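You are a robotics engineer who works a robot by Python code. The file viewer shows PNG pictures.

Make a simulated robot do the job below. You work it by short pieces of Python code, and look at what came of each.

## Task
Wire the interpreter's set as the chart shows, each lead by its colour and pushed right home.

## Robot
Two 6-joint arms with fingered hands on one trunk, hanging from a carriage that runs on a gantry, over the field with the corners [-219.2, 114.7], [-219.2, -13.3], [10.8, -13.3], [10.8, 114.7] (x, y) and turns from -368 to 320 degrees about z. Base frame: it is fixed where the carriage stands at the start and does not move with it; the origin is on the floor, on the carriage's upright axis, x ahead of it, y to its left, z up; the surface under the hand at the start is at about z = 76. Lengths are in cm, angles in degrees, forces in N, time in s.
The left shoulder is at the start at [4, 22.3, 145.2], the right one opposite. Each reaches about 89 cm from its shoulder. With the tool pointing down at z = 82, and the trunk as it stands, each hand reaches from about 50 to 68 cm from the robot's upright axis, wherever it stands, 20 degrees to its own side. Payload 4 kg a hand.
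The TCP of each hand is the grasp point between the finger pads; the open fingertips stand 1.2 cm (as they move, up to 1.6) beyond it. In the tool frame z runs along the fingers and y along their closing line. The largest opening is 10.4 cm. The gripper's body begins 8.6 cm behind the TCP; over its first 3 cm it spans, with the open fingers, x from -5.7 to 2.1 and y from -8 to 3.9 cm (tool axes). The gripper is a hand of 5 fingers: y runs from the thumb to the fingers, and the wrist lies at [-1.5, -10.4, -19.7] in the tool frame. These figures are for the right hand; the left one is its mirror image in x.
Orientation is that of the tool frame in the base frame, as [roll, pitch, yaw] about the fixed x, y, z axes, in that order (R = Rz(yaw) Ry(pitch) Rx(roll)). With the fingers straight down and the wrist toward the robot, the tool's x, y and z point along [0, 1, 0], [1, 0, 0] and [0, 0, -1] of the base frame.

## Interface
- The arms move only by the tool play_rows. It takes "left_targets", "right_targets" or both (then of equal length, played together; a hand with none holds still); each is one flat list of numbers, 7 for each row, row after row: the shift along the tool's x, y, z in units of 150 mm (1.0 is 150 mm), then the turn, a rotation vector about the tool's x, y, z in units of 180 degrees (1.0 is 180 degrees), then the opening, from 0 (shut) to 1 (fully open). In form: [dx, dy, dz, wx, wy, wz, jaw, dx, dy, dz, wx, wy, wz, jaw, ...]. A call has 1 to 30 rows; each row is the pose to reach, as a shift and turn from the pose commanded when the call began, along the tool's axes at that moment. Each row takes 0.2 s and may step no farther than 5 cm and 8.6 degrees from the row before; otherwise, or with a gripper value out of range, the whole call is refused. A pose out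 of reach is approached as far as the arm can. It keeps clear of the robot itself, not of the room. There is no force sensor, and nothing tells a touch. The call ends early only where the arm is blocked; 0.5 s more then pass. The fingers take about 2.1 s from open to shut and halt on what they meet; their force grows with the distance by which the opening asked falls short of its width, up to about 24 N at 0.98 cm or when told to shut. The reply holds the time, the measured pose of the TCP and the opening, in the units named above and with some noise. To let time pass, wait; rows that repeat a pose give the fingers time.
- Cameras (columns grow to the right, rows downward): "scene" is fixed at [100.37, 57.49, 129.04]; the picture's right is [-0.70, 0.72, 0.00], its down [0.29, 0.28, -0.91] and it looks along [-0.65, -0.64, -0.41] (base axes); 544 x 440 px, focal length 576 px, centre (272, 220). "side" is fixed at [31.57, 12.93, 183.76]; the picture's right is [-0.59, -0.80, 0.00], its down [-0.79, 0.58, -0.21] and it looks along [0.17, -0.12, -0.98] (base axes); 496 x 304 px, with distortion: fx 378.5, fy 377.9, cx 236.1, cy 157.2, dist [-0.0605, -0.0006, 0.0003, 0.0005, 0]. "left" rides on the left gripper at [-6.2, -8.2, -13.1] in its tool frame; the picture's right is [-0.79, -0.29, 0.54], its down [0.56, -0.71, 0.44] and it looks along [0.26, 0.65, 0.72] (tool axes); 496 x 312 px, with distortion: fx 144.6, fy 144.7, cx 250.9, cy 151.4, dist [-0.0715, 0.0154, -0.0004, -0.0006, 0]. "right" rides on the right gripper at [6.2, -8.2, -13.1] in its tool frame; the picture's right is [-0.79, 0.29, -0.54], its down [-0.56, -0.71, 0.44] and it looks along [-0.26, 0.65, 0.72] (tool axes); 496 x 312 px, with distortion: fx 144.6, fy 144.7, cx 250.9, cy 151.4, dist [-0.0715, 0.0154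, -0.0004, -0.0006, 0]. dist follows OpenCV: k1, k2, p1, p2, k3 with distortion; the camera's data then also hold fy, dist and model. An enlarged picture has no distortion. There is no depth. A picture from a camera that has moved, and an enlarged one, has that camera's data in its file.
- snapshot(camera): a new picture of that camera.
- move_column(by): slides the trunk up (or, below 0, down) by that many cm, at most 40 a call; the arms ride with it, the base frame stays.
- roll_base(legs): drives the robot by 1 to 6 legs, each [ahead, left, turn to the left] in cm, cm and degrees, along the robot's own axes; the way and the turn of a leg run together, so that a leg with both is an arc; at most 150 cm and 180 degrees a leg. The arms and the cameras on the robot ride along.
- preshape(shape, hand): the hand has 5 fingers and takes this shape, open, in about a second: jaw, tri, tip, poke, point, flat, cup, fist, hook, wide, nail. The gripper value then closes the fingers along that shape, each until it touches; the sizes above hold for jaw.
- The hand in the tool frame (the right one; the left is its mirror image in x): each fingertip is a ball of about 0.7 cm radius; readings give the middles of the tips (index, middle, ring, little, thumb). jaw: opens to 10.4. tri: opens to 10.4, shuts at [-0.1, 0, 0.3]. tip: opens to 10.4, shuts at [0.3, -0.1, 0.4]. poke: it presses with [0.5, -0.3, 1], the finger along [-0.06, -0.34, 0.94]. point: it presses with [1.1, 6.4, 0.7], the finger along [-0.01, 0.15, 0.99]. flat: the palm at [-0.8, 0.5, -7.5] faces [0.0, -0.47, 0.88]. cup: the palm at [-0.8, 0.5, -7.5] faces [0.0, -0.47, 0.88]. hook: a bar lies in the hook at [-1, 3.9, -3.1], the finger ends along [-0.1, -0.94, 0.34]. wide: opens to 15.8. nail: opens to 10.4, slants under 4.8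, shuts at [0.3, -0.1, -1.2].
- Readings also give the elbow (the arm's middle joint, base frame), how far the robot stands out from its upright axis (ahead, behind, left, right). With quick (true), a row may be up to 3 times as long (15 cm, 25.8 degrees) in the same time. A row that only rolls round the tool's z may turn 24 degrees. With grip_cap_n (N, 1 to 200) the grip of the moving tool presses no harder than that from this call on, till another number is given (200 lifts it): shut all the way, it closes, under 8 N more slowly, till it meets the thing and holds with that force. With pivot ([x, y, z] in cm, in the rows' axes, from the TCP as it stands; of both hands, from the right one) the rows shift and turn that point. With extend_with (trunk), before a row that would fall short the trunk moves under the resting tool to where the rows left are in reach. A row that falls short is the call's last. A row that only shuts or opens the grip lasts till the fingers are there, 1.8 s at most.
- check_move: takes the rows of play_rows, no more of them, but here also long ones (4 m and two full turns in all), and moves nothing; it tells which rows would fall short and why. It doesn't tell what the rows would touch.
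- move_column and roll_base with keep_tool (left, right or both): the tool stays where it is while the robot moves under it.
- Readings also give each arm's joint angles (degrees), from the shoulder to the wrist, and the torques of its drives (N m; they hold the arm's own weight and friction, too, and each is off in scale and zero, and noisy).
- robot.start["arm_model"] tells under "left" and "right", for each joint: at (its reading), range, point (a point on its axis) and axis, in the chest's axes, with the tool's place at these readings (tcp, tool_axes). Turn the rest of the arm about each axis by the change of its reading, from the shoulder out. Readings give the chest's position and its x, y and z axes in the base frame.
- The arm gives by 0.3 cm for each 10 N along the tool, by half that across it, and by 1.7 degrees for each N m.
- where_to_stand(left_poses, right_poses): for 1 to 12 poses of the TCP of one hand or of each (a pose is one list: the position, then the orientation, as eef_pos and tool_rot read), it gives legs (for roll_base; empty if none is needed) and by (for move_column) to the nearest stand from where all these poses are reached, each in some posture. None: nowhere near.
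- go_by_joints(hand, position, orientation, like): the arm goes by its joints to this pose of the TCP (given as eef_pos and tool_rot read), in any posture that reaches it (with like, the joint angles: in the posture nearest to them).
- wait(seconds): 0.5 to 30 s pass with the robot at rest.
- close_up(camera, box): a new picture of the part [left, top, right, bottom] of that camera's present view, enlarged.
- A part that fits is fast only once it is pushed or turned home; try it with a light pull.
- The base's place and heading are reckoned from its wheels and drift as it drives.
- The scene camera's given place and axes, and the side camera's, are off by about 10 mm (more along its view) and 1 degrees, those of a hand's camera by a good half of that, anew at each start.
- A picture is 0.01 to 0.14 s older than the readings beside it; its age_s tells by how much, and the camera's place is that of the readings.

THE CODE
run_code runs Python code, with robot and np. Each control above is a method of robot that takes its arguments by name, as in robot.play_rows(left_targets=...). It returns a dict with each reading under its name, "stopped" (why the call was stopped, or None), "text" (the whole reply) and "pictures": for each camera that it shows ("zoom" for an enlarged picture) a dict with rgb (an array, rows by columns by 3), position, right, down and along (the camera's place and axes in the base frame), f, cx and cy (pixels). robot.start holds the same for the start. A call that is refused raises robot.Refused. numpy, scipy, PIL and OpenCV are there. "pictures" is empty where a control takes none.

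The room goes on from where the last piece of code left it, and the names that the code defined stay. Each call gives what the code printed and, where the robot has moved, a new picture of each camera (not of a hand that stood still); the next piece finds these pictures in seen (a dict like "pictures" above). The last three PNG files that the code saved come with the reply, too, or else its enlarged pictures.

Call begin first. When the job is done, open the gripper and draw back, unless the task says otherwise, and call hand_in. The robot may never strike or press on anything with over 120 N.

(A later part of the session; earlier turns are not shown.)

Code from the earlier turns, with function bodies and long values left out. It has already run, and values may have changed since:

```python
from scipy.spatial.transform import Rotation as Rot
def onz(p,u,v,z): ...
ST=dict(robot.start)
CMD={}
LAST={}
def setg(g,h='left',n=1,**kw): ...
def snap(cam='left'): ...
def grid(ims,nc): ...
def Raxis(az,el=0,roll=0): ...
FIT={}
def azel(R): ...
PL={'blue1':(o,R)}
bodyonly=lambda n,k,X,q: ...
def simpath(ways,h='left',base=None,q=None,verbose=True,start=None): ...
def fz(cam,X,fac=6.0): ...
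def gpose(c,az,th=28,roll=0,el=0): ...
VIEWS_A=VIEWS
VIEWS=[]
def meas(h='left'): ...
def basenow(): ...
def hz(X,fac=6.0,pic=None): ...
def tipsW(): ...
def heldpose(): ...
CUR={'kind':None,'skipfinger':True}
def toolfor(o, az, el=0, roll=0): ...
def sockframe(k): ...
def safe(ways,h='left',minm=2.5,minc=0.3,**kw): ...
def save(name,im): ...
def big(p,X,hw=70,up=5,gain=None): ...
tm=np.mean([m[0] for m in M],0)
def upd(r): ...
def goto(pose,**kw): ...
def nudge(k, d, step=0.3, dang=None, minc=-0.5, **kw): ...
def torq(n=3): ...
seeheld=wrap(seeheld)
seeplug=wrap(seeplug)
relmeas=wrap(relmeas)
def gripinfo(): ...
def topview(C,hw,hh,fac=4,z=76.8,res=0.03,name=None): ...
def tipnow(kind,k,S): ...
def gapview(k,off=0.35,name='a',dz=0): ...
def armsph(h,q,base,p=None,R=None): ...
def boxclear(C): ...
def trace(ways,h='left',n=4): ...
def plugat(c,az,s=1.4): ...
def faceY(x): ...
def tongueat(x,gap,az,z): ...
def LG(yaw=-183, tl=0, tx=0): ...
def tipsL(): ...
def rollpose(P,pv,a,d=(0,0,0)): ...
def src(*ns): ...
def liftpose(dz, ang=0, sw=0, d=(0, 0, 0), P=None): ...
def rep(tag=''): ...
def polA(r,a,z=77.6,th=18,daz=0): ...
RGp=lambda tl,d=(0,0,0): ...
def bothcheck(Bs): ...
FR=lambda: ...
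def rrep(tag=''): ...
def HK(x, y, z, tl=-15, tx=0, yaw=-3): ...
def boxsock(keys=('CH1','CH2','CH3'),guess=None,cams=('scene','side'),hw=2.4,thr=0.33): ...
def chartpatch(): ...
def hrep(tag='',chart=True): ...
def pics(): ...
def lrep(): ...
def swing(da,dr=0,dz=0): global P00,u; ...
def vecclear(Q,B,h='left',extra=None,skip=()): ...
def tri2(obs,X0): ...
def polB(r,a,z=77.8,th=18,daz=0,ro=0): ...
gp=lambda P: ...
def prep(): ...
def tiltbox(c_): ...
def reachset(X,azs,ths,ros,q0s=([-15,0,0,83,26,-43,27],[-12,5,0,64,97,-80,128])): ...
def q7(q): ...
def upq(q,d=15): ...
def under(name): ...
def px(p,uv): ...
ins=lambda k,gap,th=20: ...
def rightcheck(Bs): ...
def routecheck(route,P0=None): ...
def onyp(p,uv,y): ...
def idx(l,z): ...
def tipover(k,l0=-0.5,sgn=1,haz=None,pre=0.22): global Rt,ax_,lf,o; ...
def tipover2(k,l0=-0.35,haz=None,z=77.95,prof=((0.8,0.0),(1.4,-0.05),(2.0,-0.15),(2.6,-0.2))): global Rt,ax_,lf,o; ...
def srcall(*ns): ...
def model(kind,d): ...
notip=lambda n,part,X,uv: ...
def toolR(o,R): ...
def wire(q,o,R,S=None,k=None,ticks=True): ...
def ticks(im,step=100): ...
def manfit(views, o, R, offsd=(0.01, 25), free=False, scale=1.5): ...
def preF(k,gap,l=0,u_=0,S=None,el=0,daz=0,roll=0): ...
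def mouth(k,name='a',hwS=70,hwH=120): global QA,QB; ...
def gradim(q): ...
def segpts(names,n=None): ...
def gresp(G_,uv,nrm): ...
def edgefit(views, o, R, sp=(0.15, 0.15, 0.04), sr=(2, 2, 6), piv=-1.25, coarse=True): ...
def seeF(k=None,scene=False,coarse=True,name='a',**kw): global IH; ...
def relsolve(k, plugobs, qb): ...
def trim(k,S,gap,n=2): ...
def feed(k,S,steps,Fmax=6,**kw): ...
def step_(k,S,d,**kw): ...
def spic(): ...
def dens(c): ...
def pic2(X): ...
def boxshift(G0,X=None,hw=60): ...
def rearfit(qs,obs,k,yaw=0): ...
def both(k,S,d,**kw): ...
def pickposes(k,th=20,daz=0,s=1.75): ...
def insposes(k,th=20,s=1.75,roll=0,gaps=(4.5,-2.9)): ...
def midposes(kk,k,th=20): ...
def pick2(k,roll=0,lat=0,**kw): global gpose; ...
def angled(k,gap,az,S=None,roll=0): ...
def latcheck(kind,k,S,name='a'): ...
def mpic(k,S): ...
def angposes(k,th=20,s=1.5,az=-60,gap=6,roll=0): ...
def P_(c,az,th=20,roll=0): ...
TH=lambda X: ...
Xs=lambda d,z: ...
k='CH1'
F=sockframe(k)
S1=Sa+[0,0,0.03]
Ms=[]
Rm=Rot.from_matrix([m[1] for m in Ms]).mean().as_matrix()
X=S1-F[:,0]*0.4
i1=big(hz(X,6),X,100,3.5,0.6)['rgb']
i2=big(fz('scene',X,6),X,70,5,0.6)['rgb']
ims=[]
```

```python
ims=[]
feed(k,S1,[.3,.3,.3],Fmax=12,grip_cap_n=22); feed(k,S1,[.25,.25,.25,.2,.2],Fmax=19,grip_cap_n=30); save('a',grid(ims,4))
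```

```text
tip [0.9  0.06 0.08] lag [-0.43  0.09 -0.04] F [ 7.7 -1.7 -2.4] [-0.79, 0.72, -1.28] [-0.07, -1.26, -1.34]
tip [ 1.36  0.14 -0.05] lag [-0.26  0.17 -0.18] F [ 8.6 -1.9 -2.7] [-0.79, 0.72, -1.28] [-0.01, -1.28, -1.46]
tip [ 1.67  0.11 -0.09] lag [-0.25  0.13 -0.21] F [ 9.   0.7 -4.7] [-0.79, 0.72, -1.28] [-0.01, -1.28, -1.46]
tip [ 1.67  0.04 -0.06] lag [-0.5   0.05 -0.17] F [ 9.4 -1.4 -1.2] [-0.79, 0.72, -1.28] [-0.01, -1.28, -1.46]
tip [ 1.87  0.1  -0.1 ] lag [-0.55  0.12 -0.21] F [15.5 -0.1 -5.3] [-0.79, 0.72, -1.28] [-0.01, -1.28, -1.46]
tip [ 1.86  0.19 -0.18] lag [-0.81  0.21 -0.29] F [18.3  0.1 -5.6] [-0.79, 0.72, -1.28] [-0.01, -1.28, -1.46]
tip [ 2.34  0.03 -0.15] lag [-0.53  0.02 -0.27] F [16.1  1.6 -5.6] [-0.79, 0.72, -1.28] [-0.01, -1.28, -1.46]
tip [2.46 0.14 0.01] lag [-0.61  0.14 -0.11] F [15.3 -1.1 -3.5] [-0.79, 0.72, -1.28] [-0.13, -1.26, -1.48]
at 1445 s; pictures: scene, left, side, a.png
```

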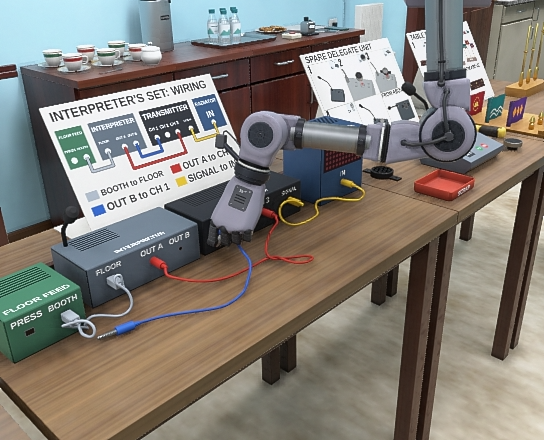

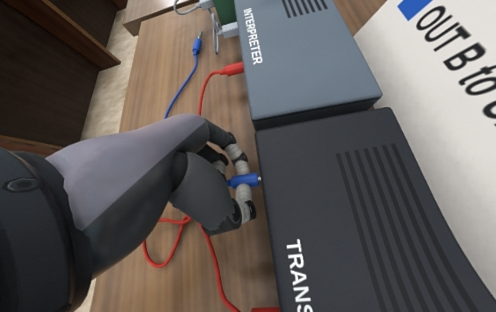

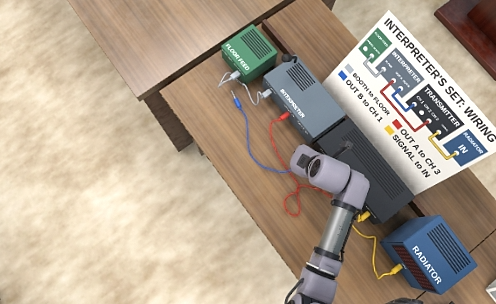

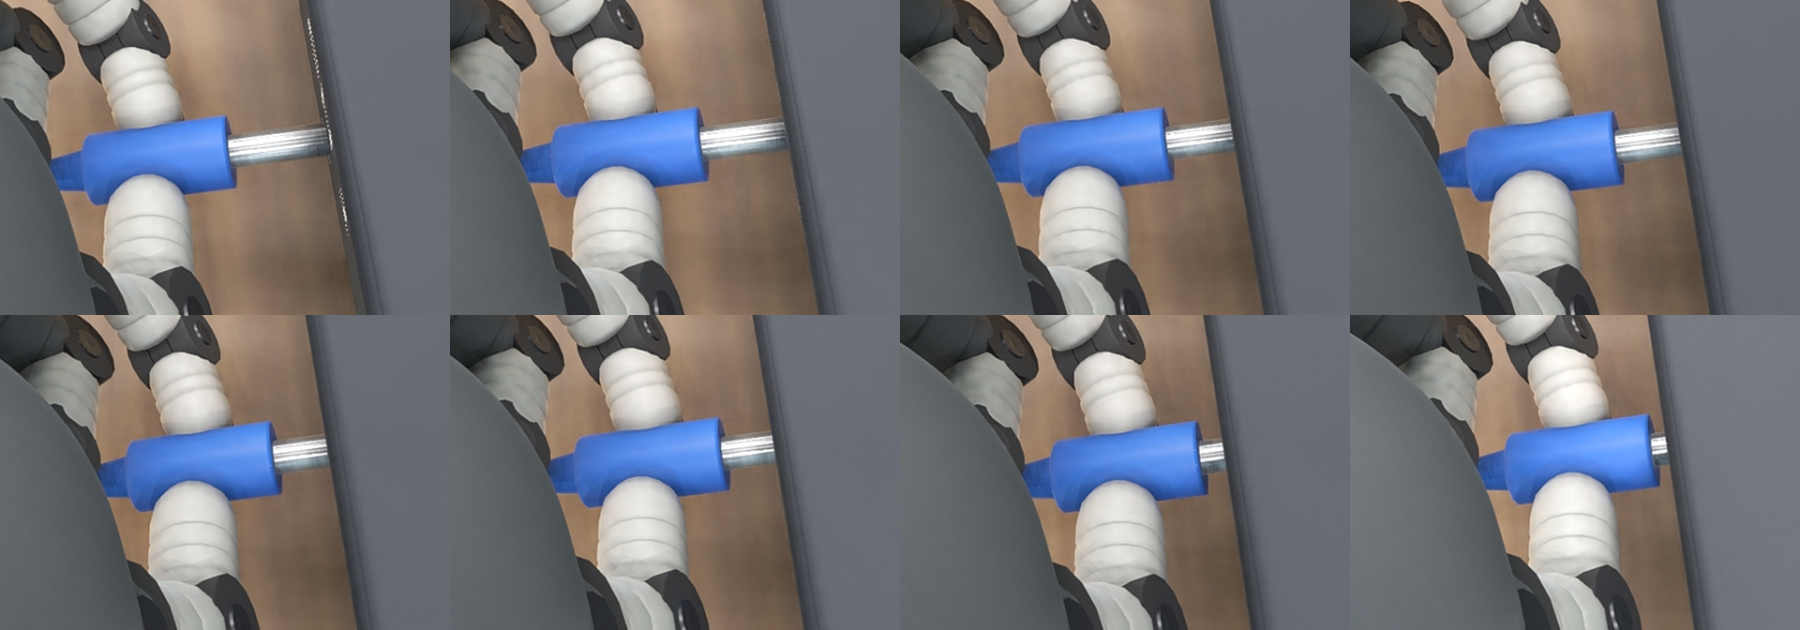

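```python
ims=[]
feed(k,S1,[.2,.2,.2,.15,.15],Fmax=20); save('a',grid(ims,4))
```

```text
tip [ 2.57  0.02 -0.11] lag [-0.7   0.02 -0.23] F [16.4  0.1 -4. ] [-0.79, 0.72, -1.28] [0.04, -1.33, -1.38]
tip [ 2.84  0.05 -0.05] lag [-0.63  0.05 -0.16] F [16.7 -1.4 -4.2] [-0.79, 0.72, -1.28] [0.04, -1.33, -1.38]
tip [ 2.91  0.17 -0.14] lag [-0.76  0.17 -0.26] F [17.9  0.4 -5.2] [-0.79, 0.72, -1.28] [0.04, -1.33, -1.38]
tip [ 2.93  0.17 -0.15] lag [-0.89  0.17 -0.27] F [20.1  1.8 -7.6] [-0.79, 0.72, -1.28] [0.04, -1.33, -1.38]
at 1448 s; pictures: scene, left, side, a.png
```

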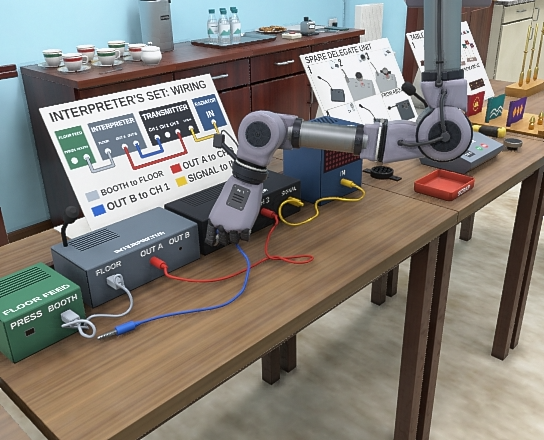

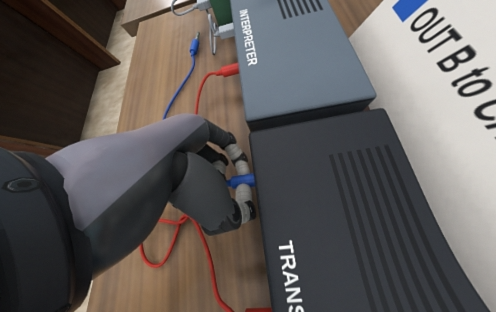

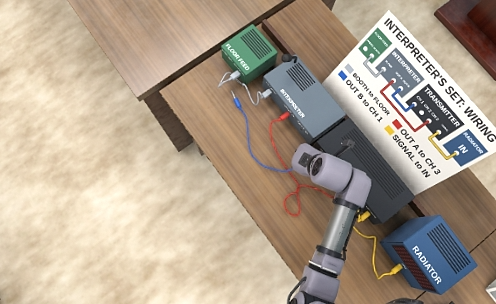

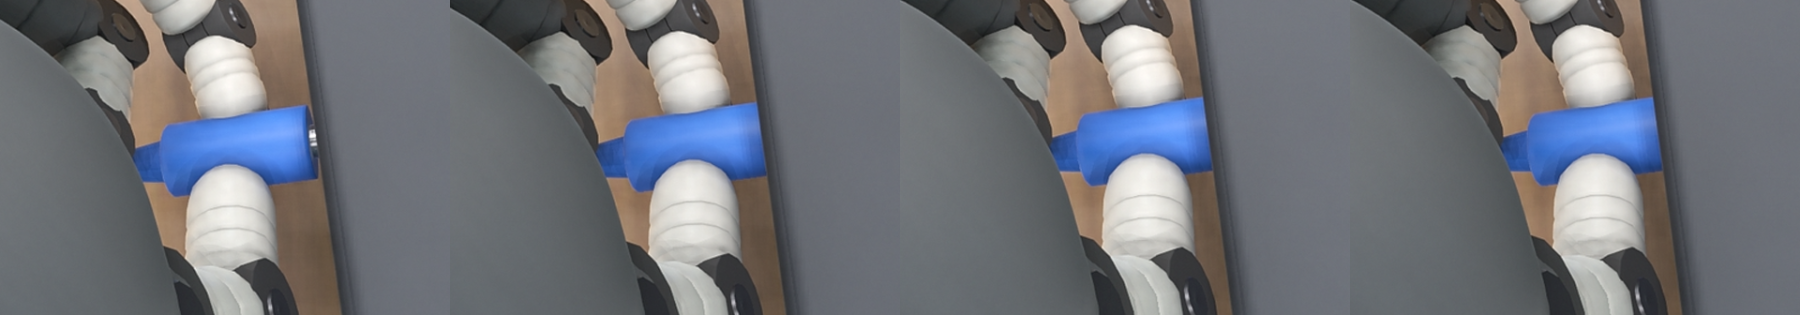

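```python
ims=[]
step_(k,S1,[0.12,0,0]); step_(k,S1,[-0.6,0,0]); step_(k,S1,[-0.5,0,0]); step_(k,S1,[0.15,0,0]); save('b',grid(ims,4))
setg(0.25,n=2,grip_cap_n=200)
nudge(k,[-0.8,0.7,2.3],step=0.6); nudge(k,[-1.2,0,1.2],step=0.8); gapview(k)
```

```text
[0.12, 0, 0] tip [ 2.94  0.16 -0.15] lag [-1.    0.15 -0.27] F [20.6 -1.3 -4.1] [-0.79, 0.72, -1.28] [0.04, -1.33, -1.38]
[-0.6, 0, 0] tip [ 2.96  0.07 -0.05] lag [-0.37  0.08 -0.18] F [ 9.9 -0.6 -1.8] [-0.79, 0.72, -1.28] [-0.13, -1.34, -1.37]
[-0.5, 0, 0] tip [ 2.7   0.15 -0.04] lag [-0.14  0.17 -0.17] F [ 4.3 -0.3 -1.5] [-0.79, 0.72, -1.28] [-0.25, -1.37, -1.45]
[0.15, 0, 0] tip [2.8  0.04 0.11] lag [-0.18  0.06 -0.02] F [ 4.7 -1.5 -0.6] [-0.79, 0.72, -1.28] [-0.18, -1.5, -1.34]
sim: margin 21.8 err 0.0 q [-13.  12. 112.  -1. -81.  84.] clear (2.0, 'thumb', 'trans')
sim: margin 24.3 err 0.0 q [-15.  14. 115.   1. -82.  85.] clear (3.4, 'hand', 'trans')
sim: margin 24.3 err 0.0 q [-15.  14. 115.   1. -82.  85.] clear (3.4, 'hand', 'trans')
cam off face 0.40760461354147304 dist 18.67237564665836
at 1456 s; pictures: scene, left, side, b.png, a.png
```

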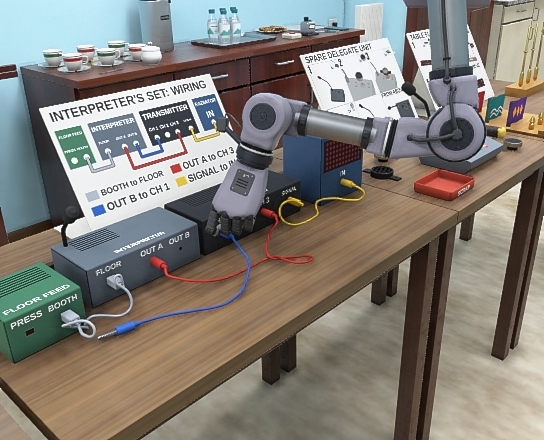

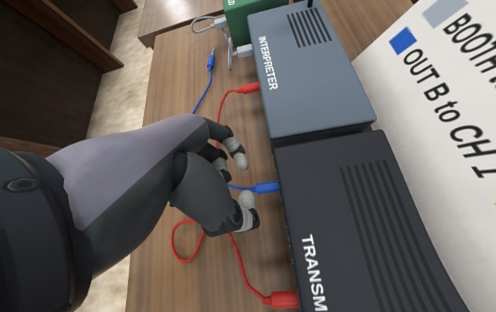

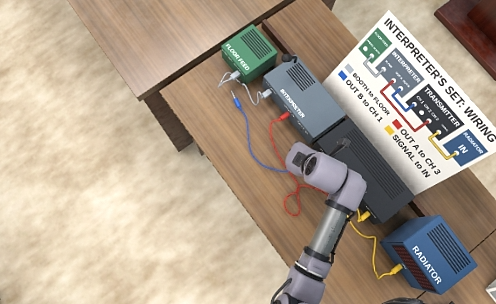

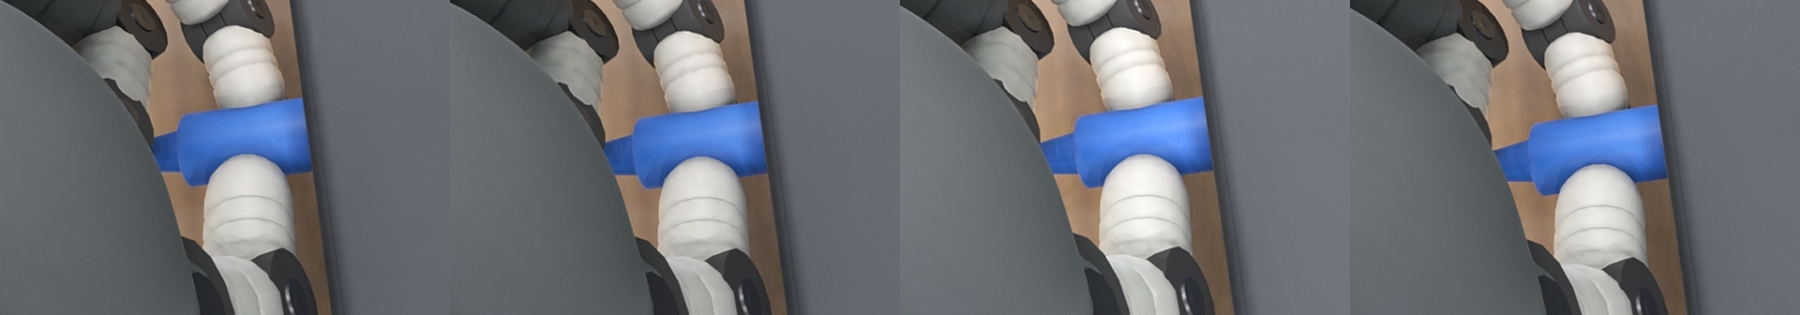

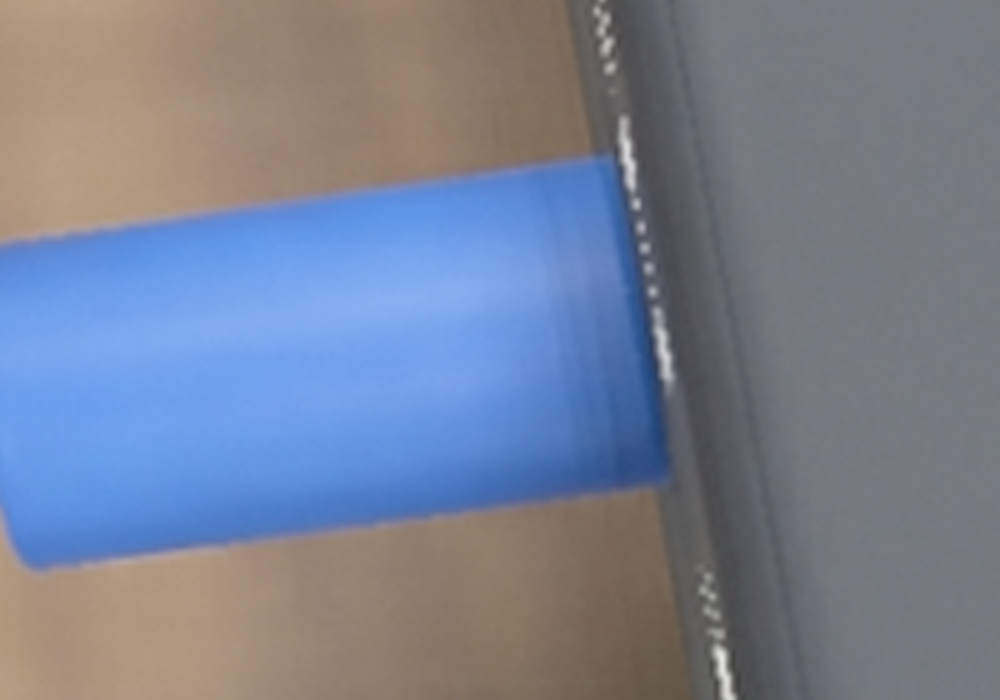

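```python
nudge(k,[-5,2,2.5],step=1.5,minc=1); 
t=topview([60,-9],14,11,fac=4,res=0.025,name='a')
s=fz('scene',[64,-8,77],5); save('b',s['rgb'])
```

```text
sim: margin 22.2 err 0.01 q [-24.  31. 122.  12. -80.  96.] clear (6.2, 'hand', 'interp')
at 1457 s; pictures: scene, left, side, a.png, b.png
```

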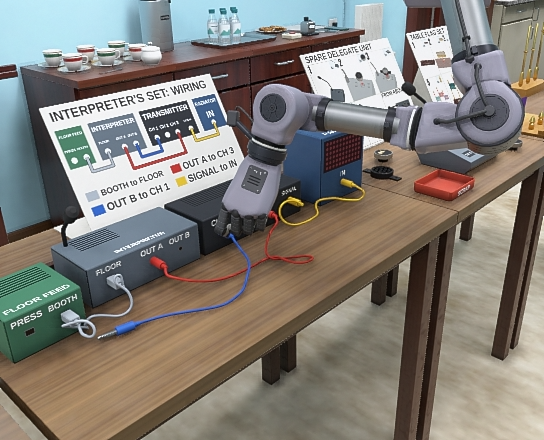

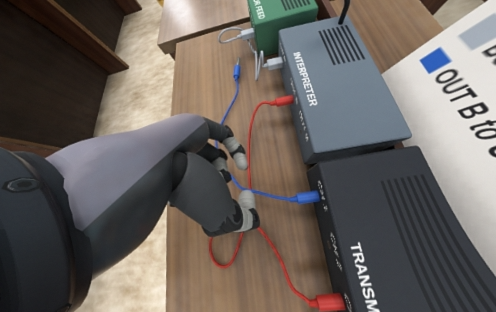

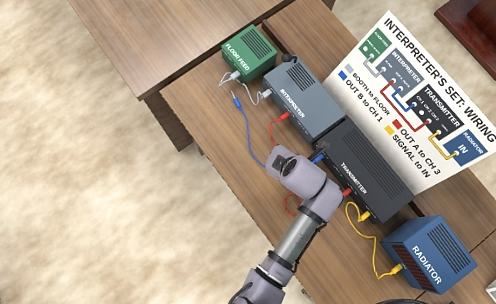

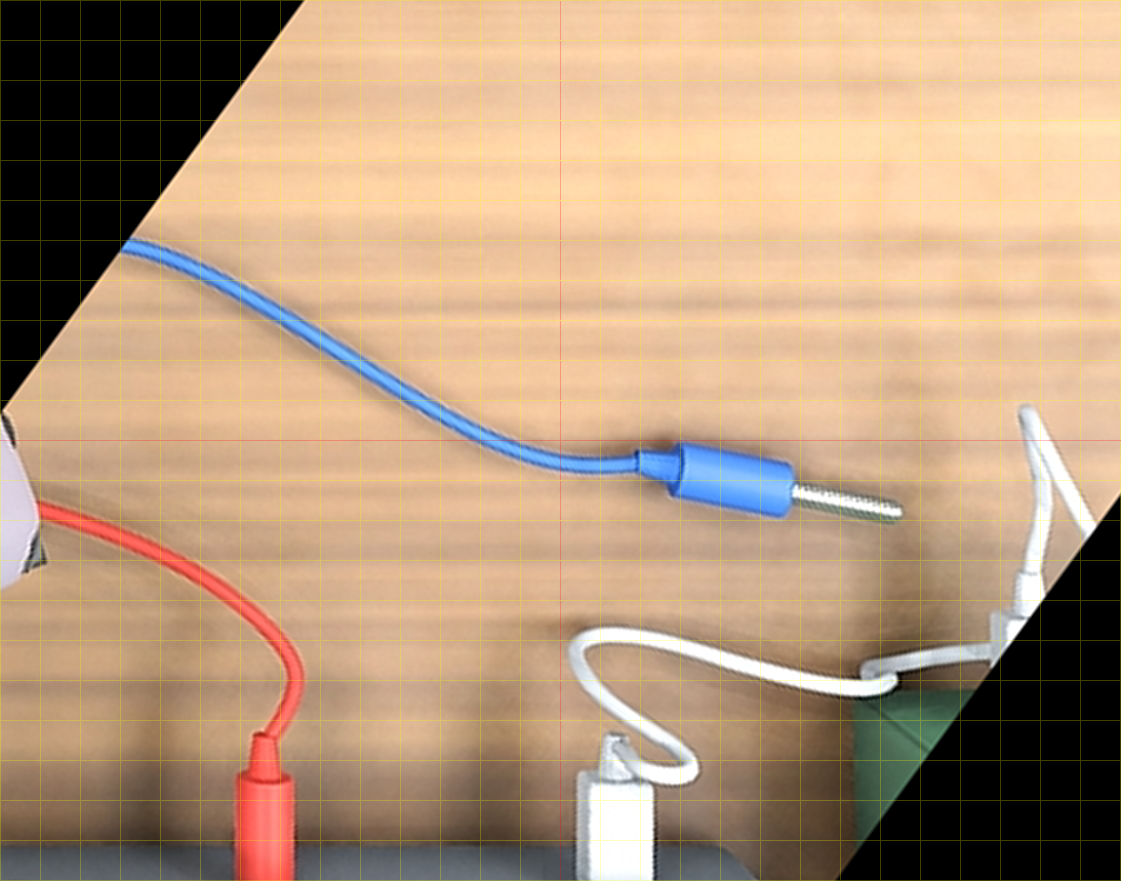

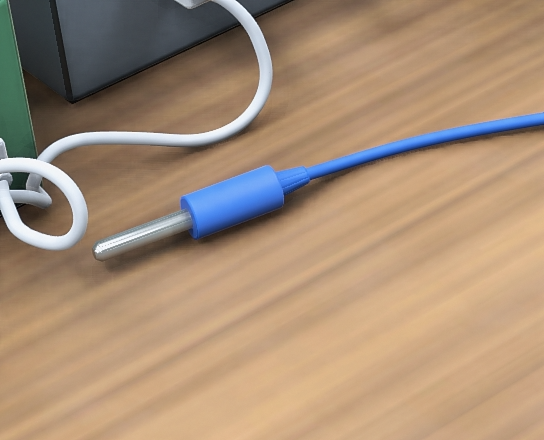

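```python
kk='blue1'; PL[kk]=(np.array([65.8,-10.2,76.8]),Raxis(-12))
safe([gpose([48,-4,88],-65,20,-10),gpose([62,-6,86],-20,18,0)])
ims=seeplug(kk,['scene'],keep=bodyonly,offs=3.,sp=(.5,.5,.1),sr=(1,1,8))
setg(0.8,n=2,grip_cap_n=200); snap()
tt=np.array(ST['left_fingertips'][4]); Rb=gpose([0,0,0],-20,15,roll=2)[1]
o,R=PL[kk]; L=Raxis(azel(R)[0])[:,1]; X0=o-2.2*R[:,0]-1.85*L; print(X0)
goto(TH([X0[0],X0[1],80.5])); print(tipsW()); save('a',grid(ims+[fz('scene',X0+[0,0,2],6)['rgb'],hz(X0,3)['rgb']],2))
```

```text
sim: margin 18.0 err 0.0 q [ 18.  26.  66. -11. -96. 135.] clear (7.4, 'wrist2', 'mic')
fit score 79 [58, 41] | blue1 [ 65.62 -10.22  76.81] (-11.7, 0.2) moved [-0.18 -0.02  0.01]
[ 63.09 -11.58  76.8 ]
sim: margin 22.8 err 0.01 q [ 27.  23.  46. -16. -87. 134.] clear (3.8, 'wrist2', 'mic')
sim: margin 28.0 err 0.0 q [ 27.  23.  46. -16. -87. 134.] clear (3.8, 'wrist2', 'mic')
[[ 65.14  -2.07  80.59]
 [ 63.2  -11.59  80.45]]
at 1463 s; pictures: scene, left, side, a.png
```

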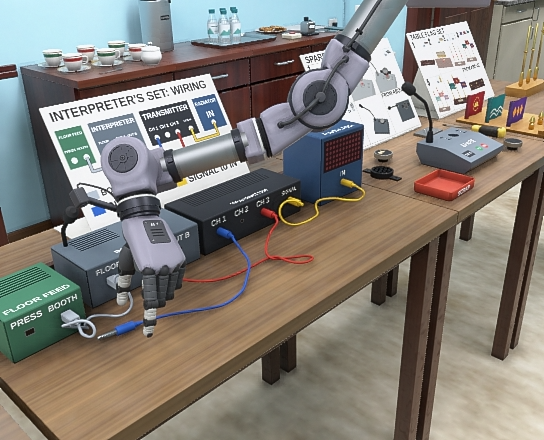

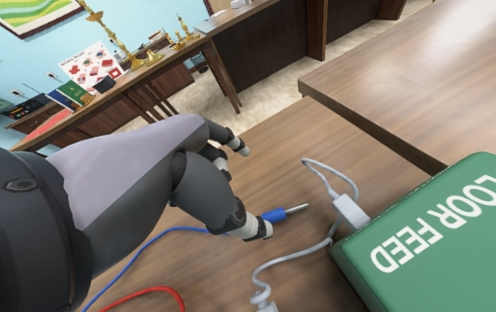

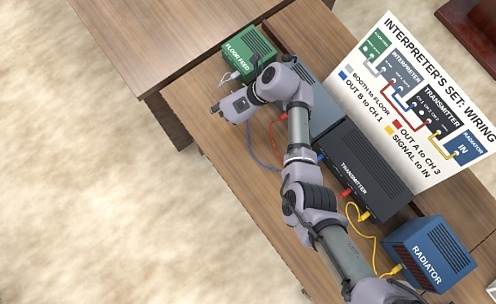

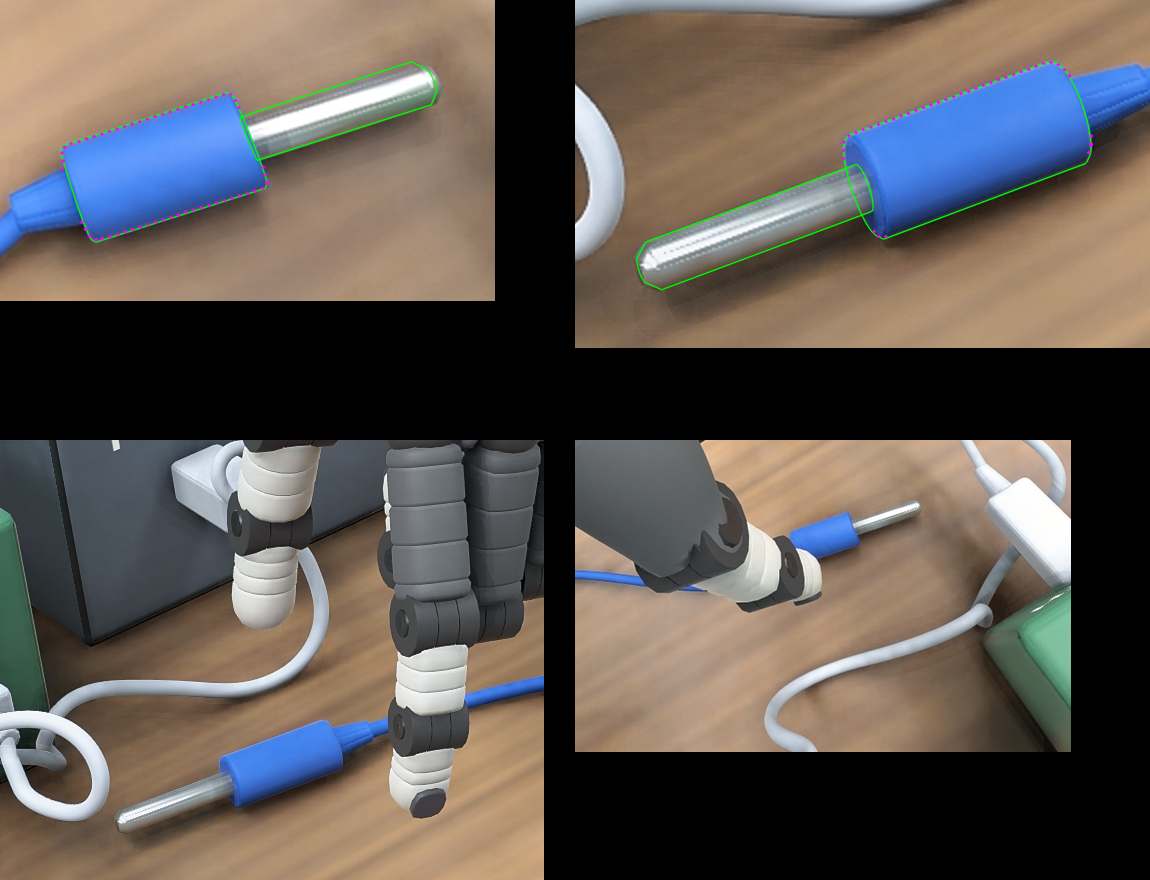

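```python
mm,me,q=simpath([Xs(0,77.15)])
print(sorted(boxclear([c_]) for c_ in armsph('left',q,np.array(basenow())))[:6])
save('a',fz('side',[62,-22,95],3)['rgb']); save('b',fz('scene',[62,-22,92],3)['rgb'])
```

```text
sim: margin 31.2 err 0.01 q [ 31.  22.  33. -19. -79. 137.] clear (3.0, 'hand', 'table')
[(3.0, 'hand', 'table'), (3.7, 'hand', 'table'), (3.9, 'wrist', 'mic'), (3.9, 'wrist2', 'interp'), (4.0, 'thumb', 'table'), (4.5, 'hand', 'table')]
at 1463 s; pictures: a.png, b.png
```

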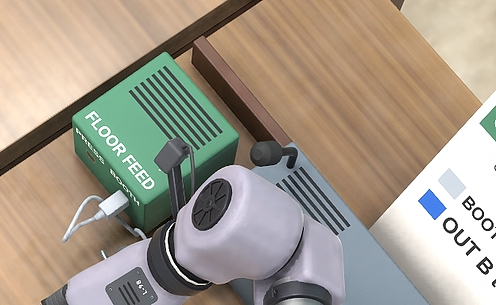

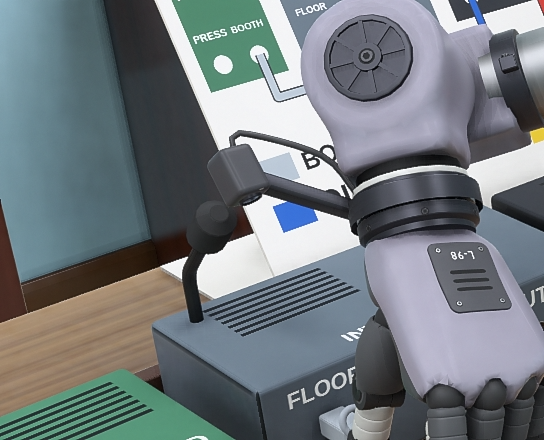

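```python
safe([Xs(0,77.15)],step=0.6,minc=1); snap(); print(tipsW(),meas()[0]-CMD['left'][0]); i1=hz(X0,3)['rgb']
safe([Xs(2.5,77.12)],step=0.4,minc=1); snap(); i2=hz(X0+L*2.5,3)['rgb']
safe([Xs(5.0,77.12)],step=0.4,minc=1); snap(); i3=hz(X0+L*5,3)['rgb']
safe([Xs(4.6,77.3),Xs(4.4,82)],step=1,minc=1); snap(); i4=fz('scene',X0+L*5,5)['rgb']
save('a',grid([i1,i2,i3,i4],2))
```

```text
sim: margin 31.2 err 0.01 q [ 31.  22.  33. -19. -79. 137.] clear (3.0, 'hand', 'table')
[[ 65.13  -2.08  77.27]
 [ 63.18 -11.6   77.13]] [ 0.09 -0.02 -0.01]
sim: margin 34.0 err 0.0 q [ 28.  24.  36. -17. -79. 136.] clear (2.9, 'hand', 'table')
sim: margin 36.2 err 0.0 q [ 25.  26.  39. -14. -78. 135.] clear (2.9, 'hand', 'table')
sim: margin 25.4 err 0.0 q [ 21.  29.  54. -11. -90. 132.] clear (3.1, 'hand', 'table')
at 1470 s; pictures: scene, left, side, a.png
```

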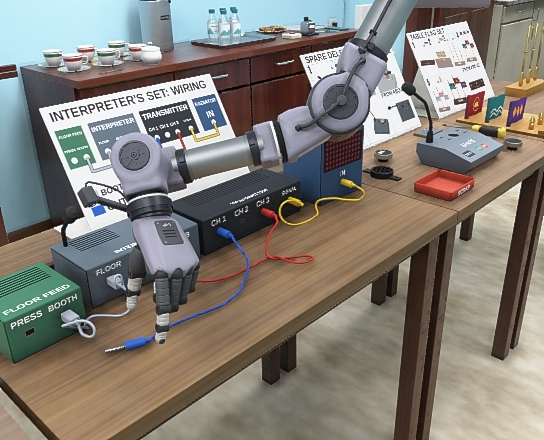

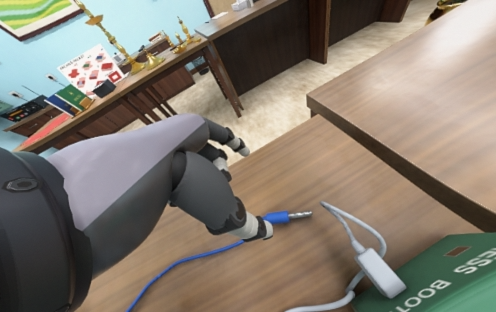

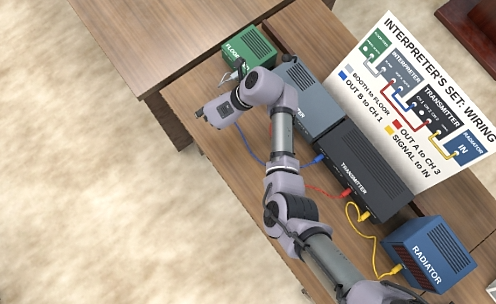

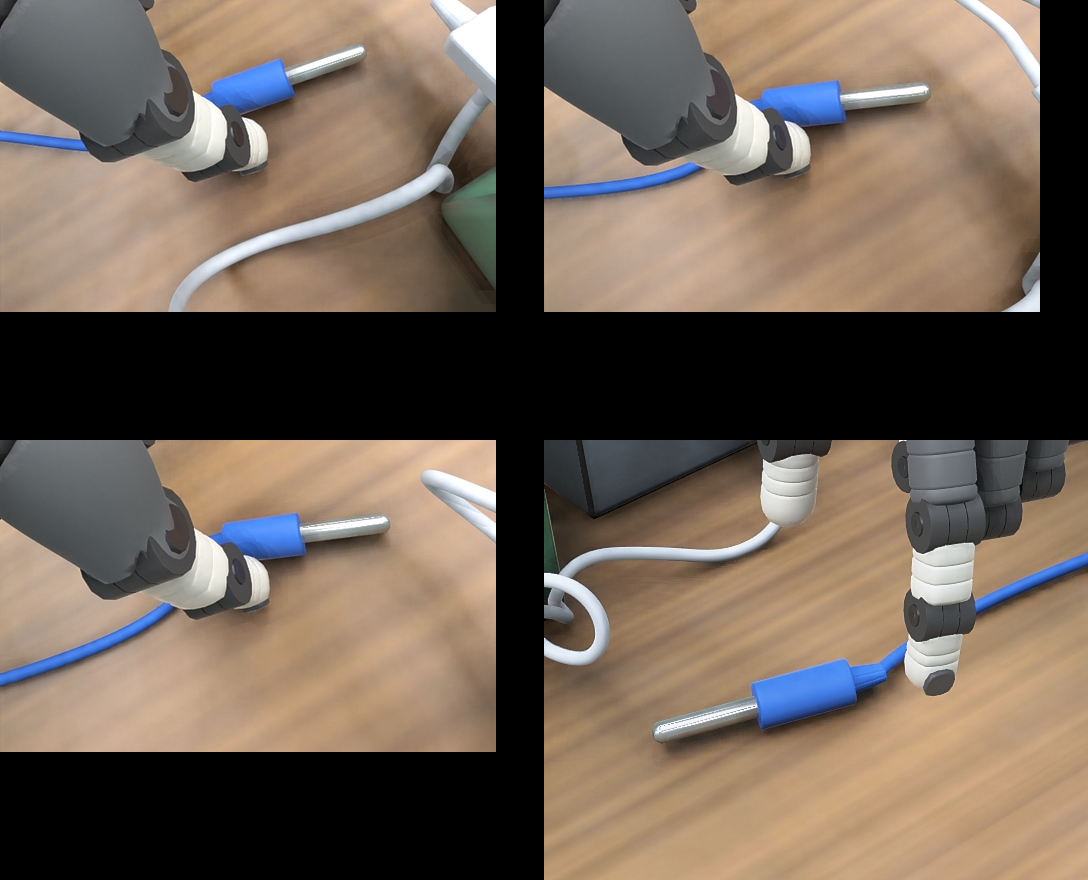

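```python
s=fz('scene',X0+L*5,5); a=onz(s,212,265,76.85); b_=onz(s,112,293,76.85); az=np.degrees(np.arctan2(*(b_-a)[1::-1])); print(a,b_,az)
PL[kk]=(a,Raxis(az)); setg(0.25,n=2,grip_cap_n=200)
o,R=PL[kk]; c=o-1.75*R[:,0]; goto(gpose(c+[0,0,2.8]-1.0*R[:,0],az,20),minc=-0.5)
ims0=seeplug(kk,['scene'],keep=bodyonly,offs=3.,sp=(.5,.5,.1),sr=(1,1,8)); save('b',grid(ims0,2))
if FIT['score']>70:
    ims=pick2(kk,roll=1,lat=0,th=20,s=1.85,press=0.12,hover=False); 
    s=fz('scene',PL[kk][0],6); save('a',grid(ims+[s['rgb']],2))
```

```text
[66.53 -6.22 76.85] [69.22 -7.28 76.85] -21.33198107884601
sim: margin 30.2 err 0.0 q [ 22.  24.  48. -15. -80. 138.] clear (3.3, 'hand', 'table')
sim: margin 34.2 err 0.0 q [ 22.  24.  48. -15. -80. 138.] clear (3.3, 'hand', 'table')
fit score 69 [56, 38] | blue1 [66.71 -6.31 76.71] (-21.9, 0.3) moved [ 0.18 -0.08 -0.14]
at 1474 s; pictures: scene, left, side, b.png
```

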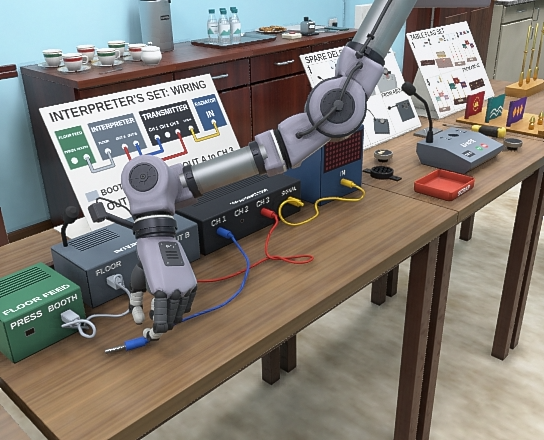

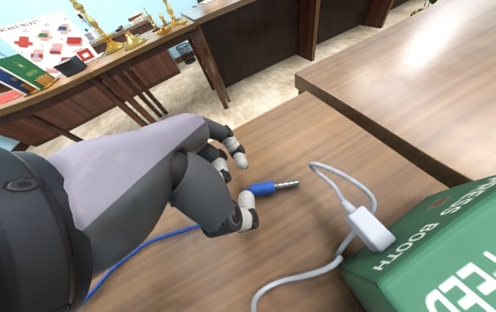

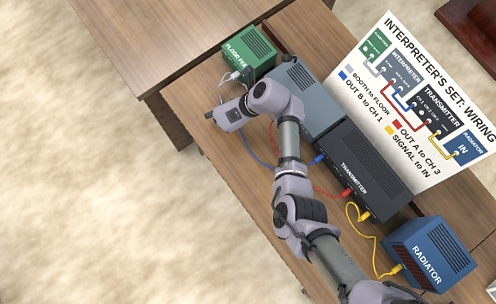

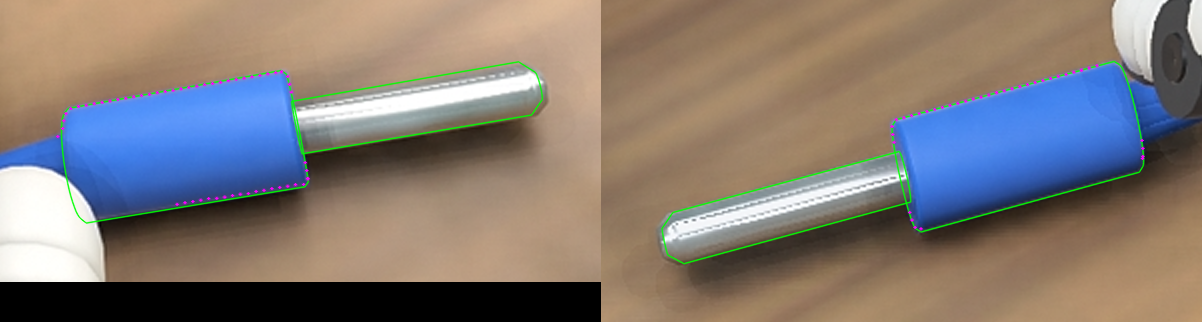

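```python
ims=pick2(kk,roll=1,lat=0,th=20,s=1.85,press=0.12,hover=False); 
s=fz('scene',PL[kk][0],6); save('a',grid(ims+[s['rgb']],2))
```

```text
sim: margin 30.0 err 0.01 q [ 29.  23.  32. -20. -70. 140.] clear (0.9, 'hand', 'table')
sim: margin 28.7 err 0.0 q [ 29.  23.  31. -20. -70. 140.] clear (0.7, 'hand', 'table')
0.25 lag -0.01 tips z [76.96 77.04] [14.11, 11.23, -0.26, 4.51, -1.85, -0.17, -0.09]
sim: margin 28.0 err 0.02 q [ 29.  23.  30. -20. -69. 140.] clear (0.5, 'hand', 'table')
0.1 lag 0.01 tips z [76.83 76.91] [13.28, 10.58, 0.15, 4.2, -1.56, -0.13, -0.07]
sim: margin 27.1 err 0.02 q [ 30.  23.  29. -20. -69. 141.] clear (0.4, 'hand', 'table')
-0.05 lag 0.09 tips z [76.84 76.88] [14.3, 10.24, 0.45, 4.29, -1.52, -0.05, -0.06]
sim: margin 26.1 err 0.0 q [ 30.  23.  28. -21. -68. 141.] clear (0.2, 'hand', 'table')
-0.2 lag 0.21 tips z [76.81 76.95] [12.42, 9.6, 0.16, 4.47, -0.9, 0.11, -0.17]
1.11 [[-0.71, 0.92, -1.17], [1.01, -0.4, -4.81], [2.54, -0.66, -5.52], [4.2, -1.0, -6.21], [-0.15, -1.66, -1.4]] [76.66 76.83]
sim: margin 31.9 err 0.0 q [ 28.  23.  34. -19. -72. 140.] clear (1.2, 'hand', 'table')
fit score 71 [85] | held [66.53 -6.35 77.36] (-25.5, -1.3) change [ 0.04 -0.19 -0.23] in tool [-1.71 -0.68 -0.52] [-0.89 -0.29  0.36] sd [0.02 0.02 0.05 0.   2.14 1.04] offs []
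gap 0.83 tip dist 2.67 s -1.58 -1.5 radial 1.2 1.48 tips above axis 0.12 lean 21.1
at 1479 s; pictures: scene, left, side, a.png
```

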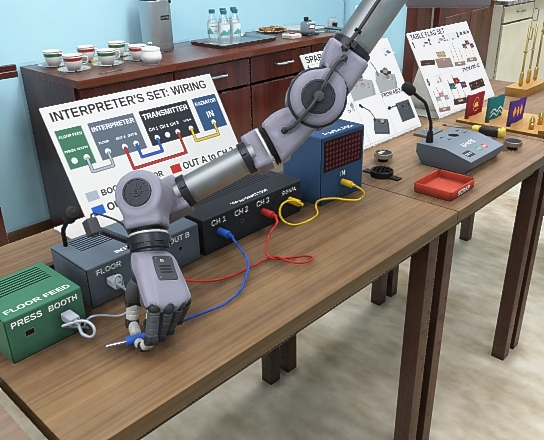

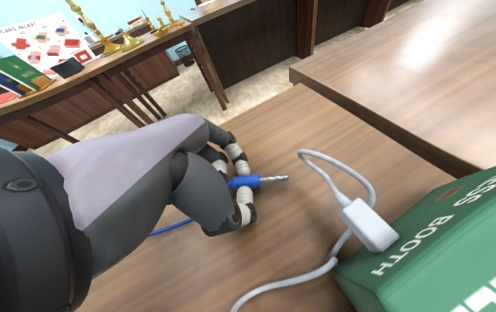

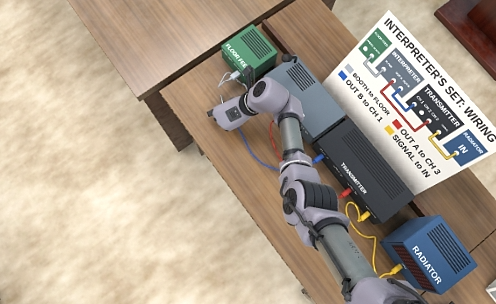

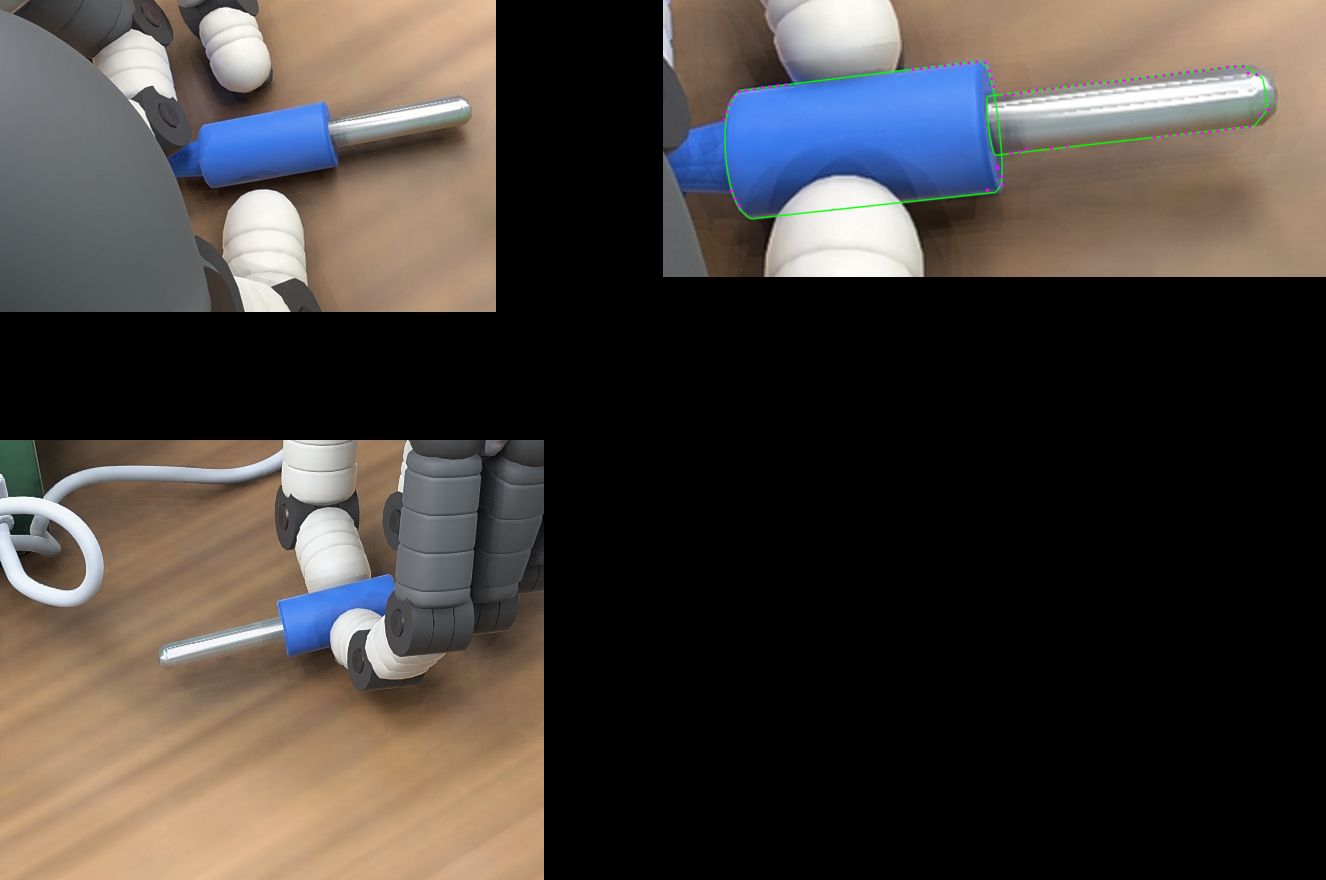

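```python
setg(0,n=3,grip_cap_n=14); o,Rp=heldpose(); k='OUTB'; F=sockframe(k)
safe([toolfor(o+[-1.2,0.5,1.0],-26),toolfor([63,-5.5,81.5],-32),toolfor([57,-6,84],-48,0,-4)],step=1.2,astep=5,minc=-1); ims=seeheld('blue',['scene']); gripinfo(); i1=fz('scene',[48,-6,78],2.5)['rgb']
safe([toolfor([49,-8.5,83.5],-62,0,-6)],step=1.2,astep=5); i2=fz('scene',[46,-6,78],2.5)['rgb']
save('a',grid(ims+[i1,i2],2))
```

```text
sim: margin 29.8 err 0.01 q [ -6.  31.  92.  -3. -85. 127.] clear (2.0, 'hand', 'table')
fit score 151 [101, 80] | held [57.18 -5.81 83.92] (-47.7, 0.3) change [ 0.    0.05 -0.07] in tool [-1.71 -0.63 -0.46] [-0.89 -0.29  0.36] sd [0.01 0.02 0.04 0.   0.16 0.11] offs [  8.75 -11.14]
gap 0.78 tip dist 2.32 s -1.56 -1.57 radial 1.03 1.34 tips above axis 0.25 lean 20.9
sim: margin 30.8 err 0.0 q [-16.  26. 105.  -6. -82. 118.] clear (7.1, 'hand', 'table')
at 1485 s; pictures: scene, left, side, a.png
```

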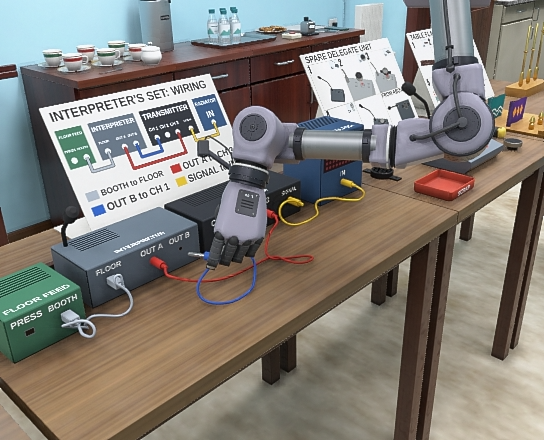

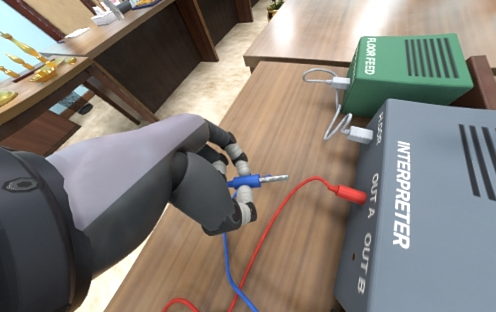

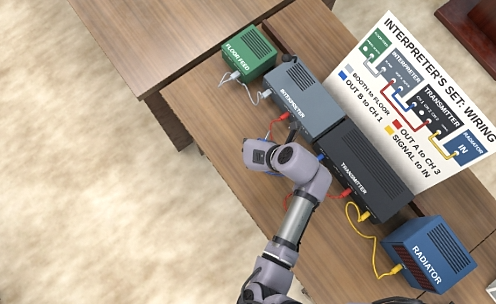

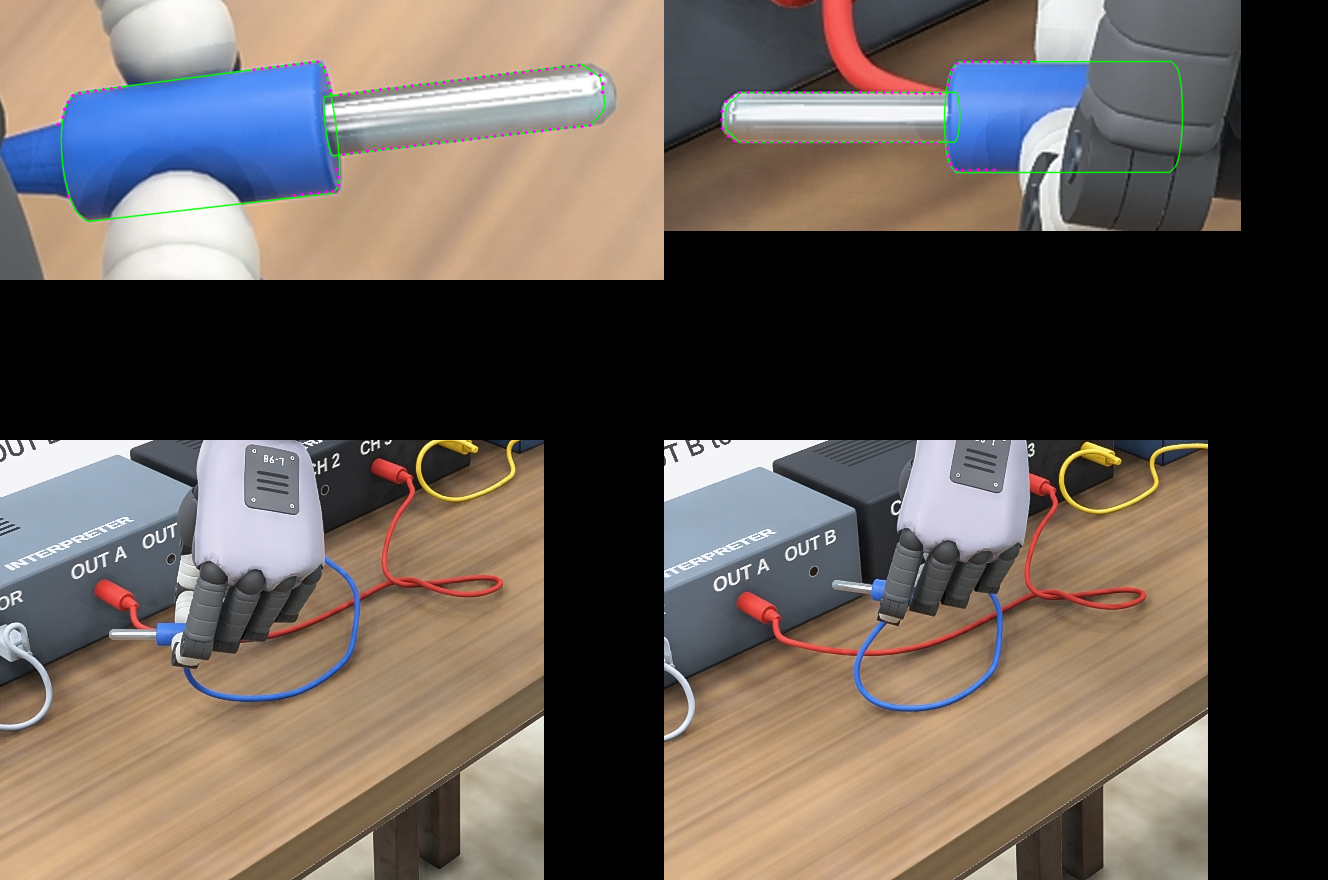

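```python
goto(angled(k,6.0,-62,roll=-6),step=1.0)
ims=relmeas('blue',k); save('a',grid(ims,2)); Sa=LAST['S'].copy()
```

```text
sim: margin 25.4 err 0.0 q [-16.  15. 102. -17. -79. 116.] clear (3.8, 'hand', 'table')
sim: margin 25.4 err 0.0 q [-16.  15. 102. -17. -79. 116.] clear (3.8, 'hand', 'table')
fit score 110 [80, 53] | det 0 0.91; det 1 0.9; res [array([-0.3,  0.1]), array([-0.5, -0.3])]
socket [ 45.97 -19.27  79.77] vs map [ 0.08 -0.18 -0.4 ] | tip (depth,left,up) [-6.18  0.14  0.32] angles [30.02  0.41] | slip [0.03 0.07 0.05] offs [  3.18 -10.91]
at 1487 s; pictures: scene, left, side, a.png
```

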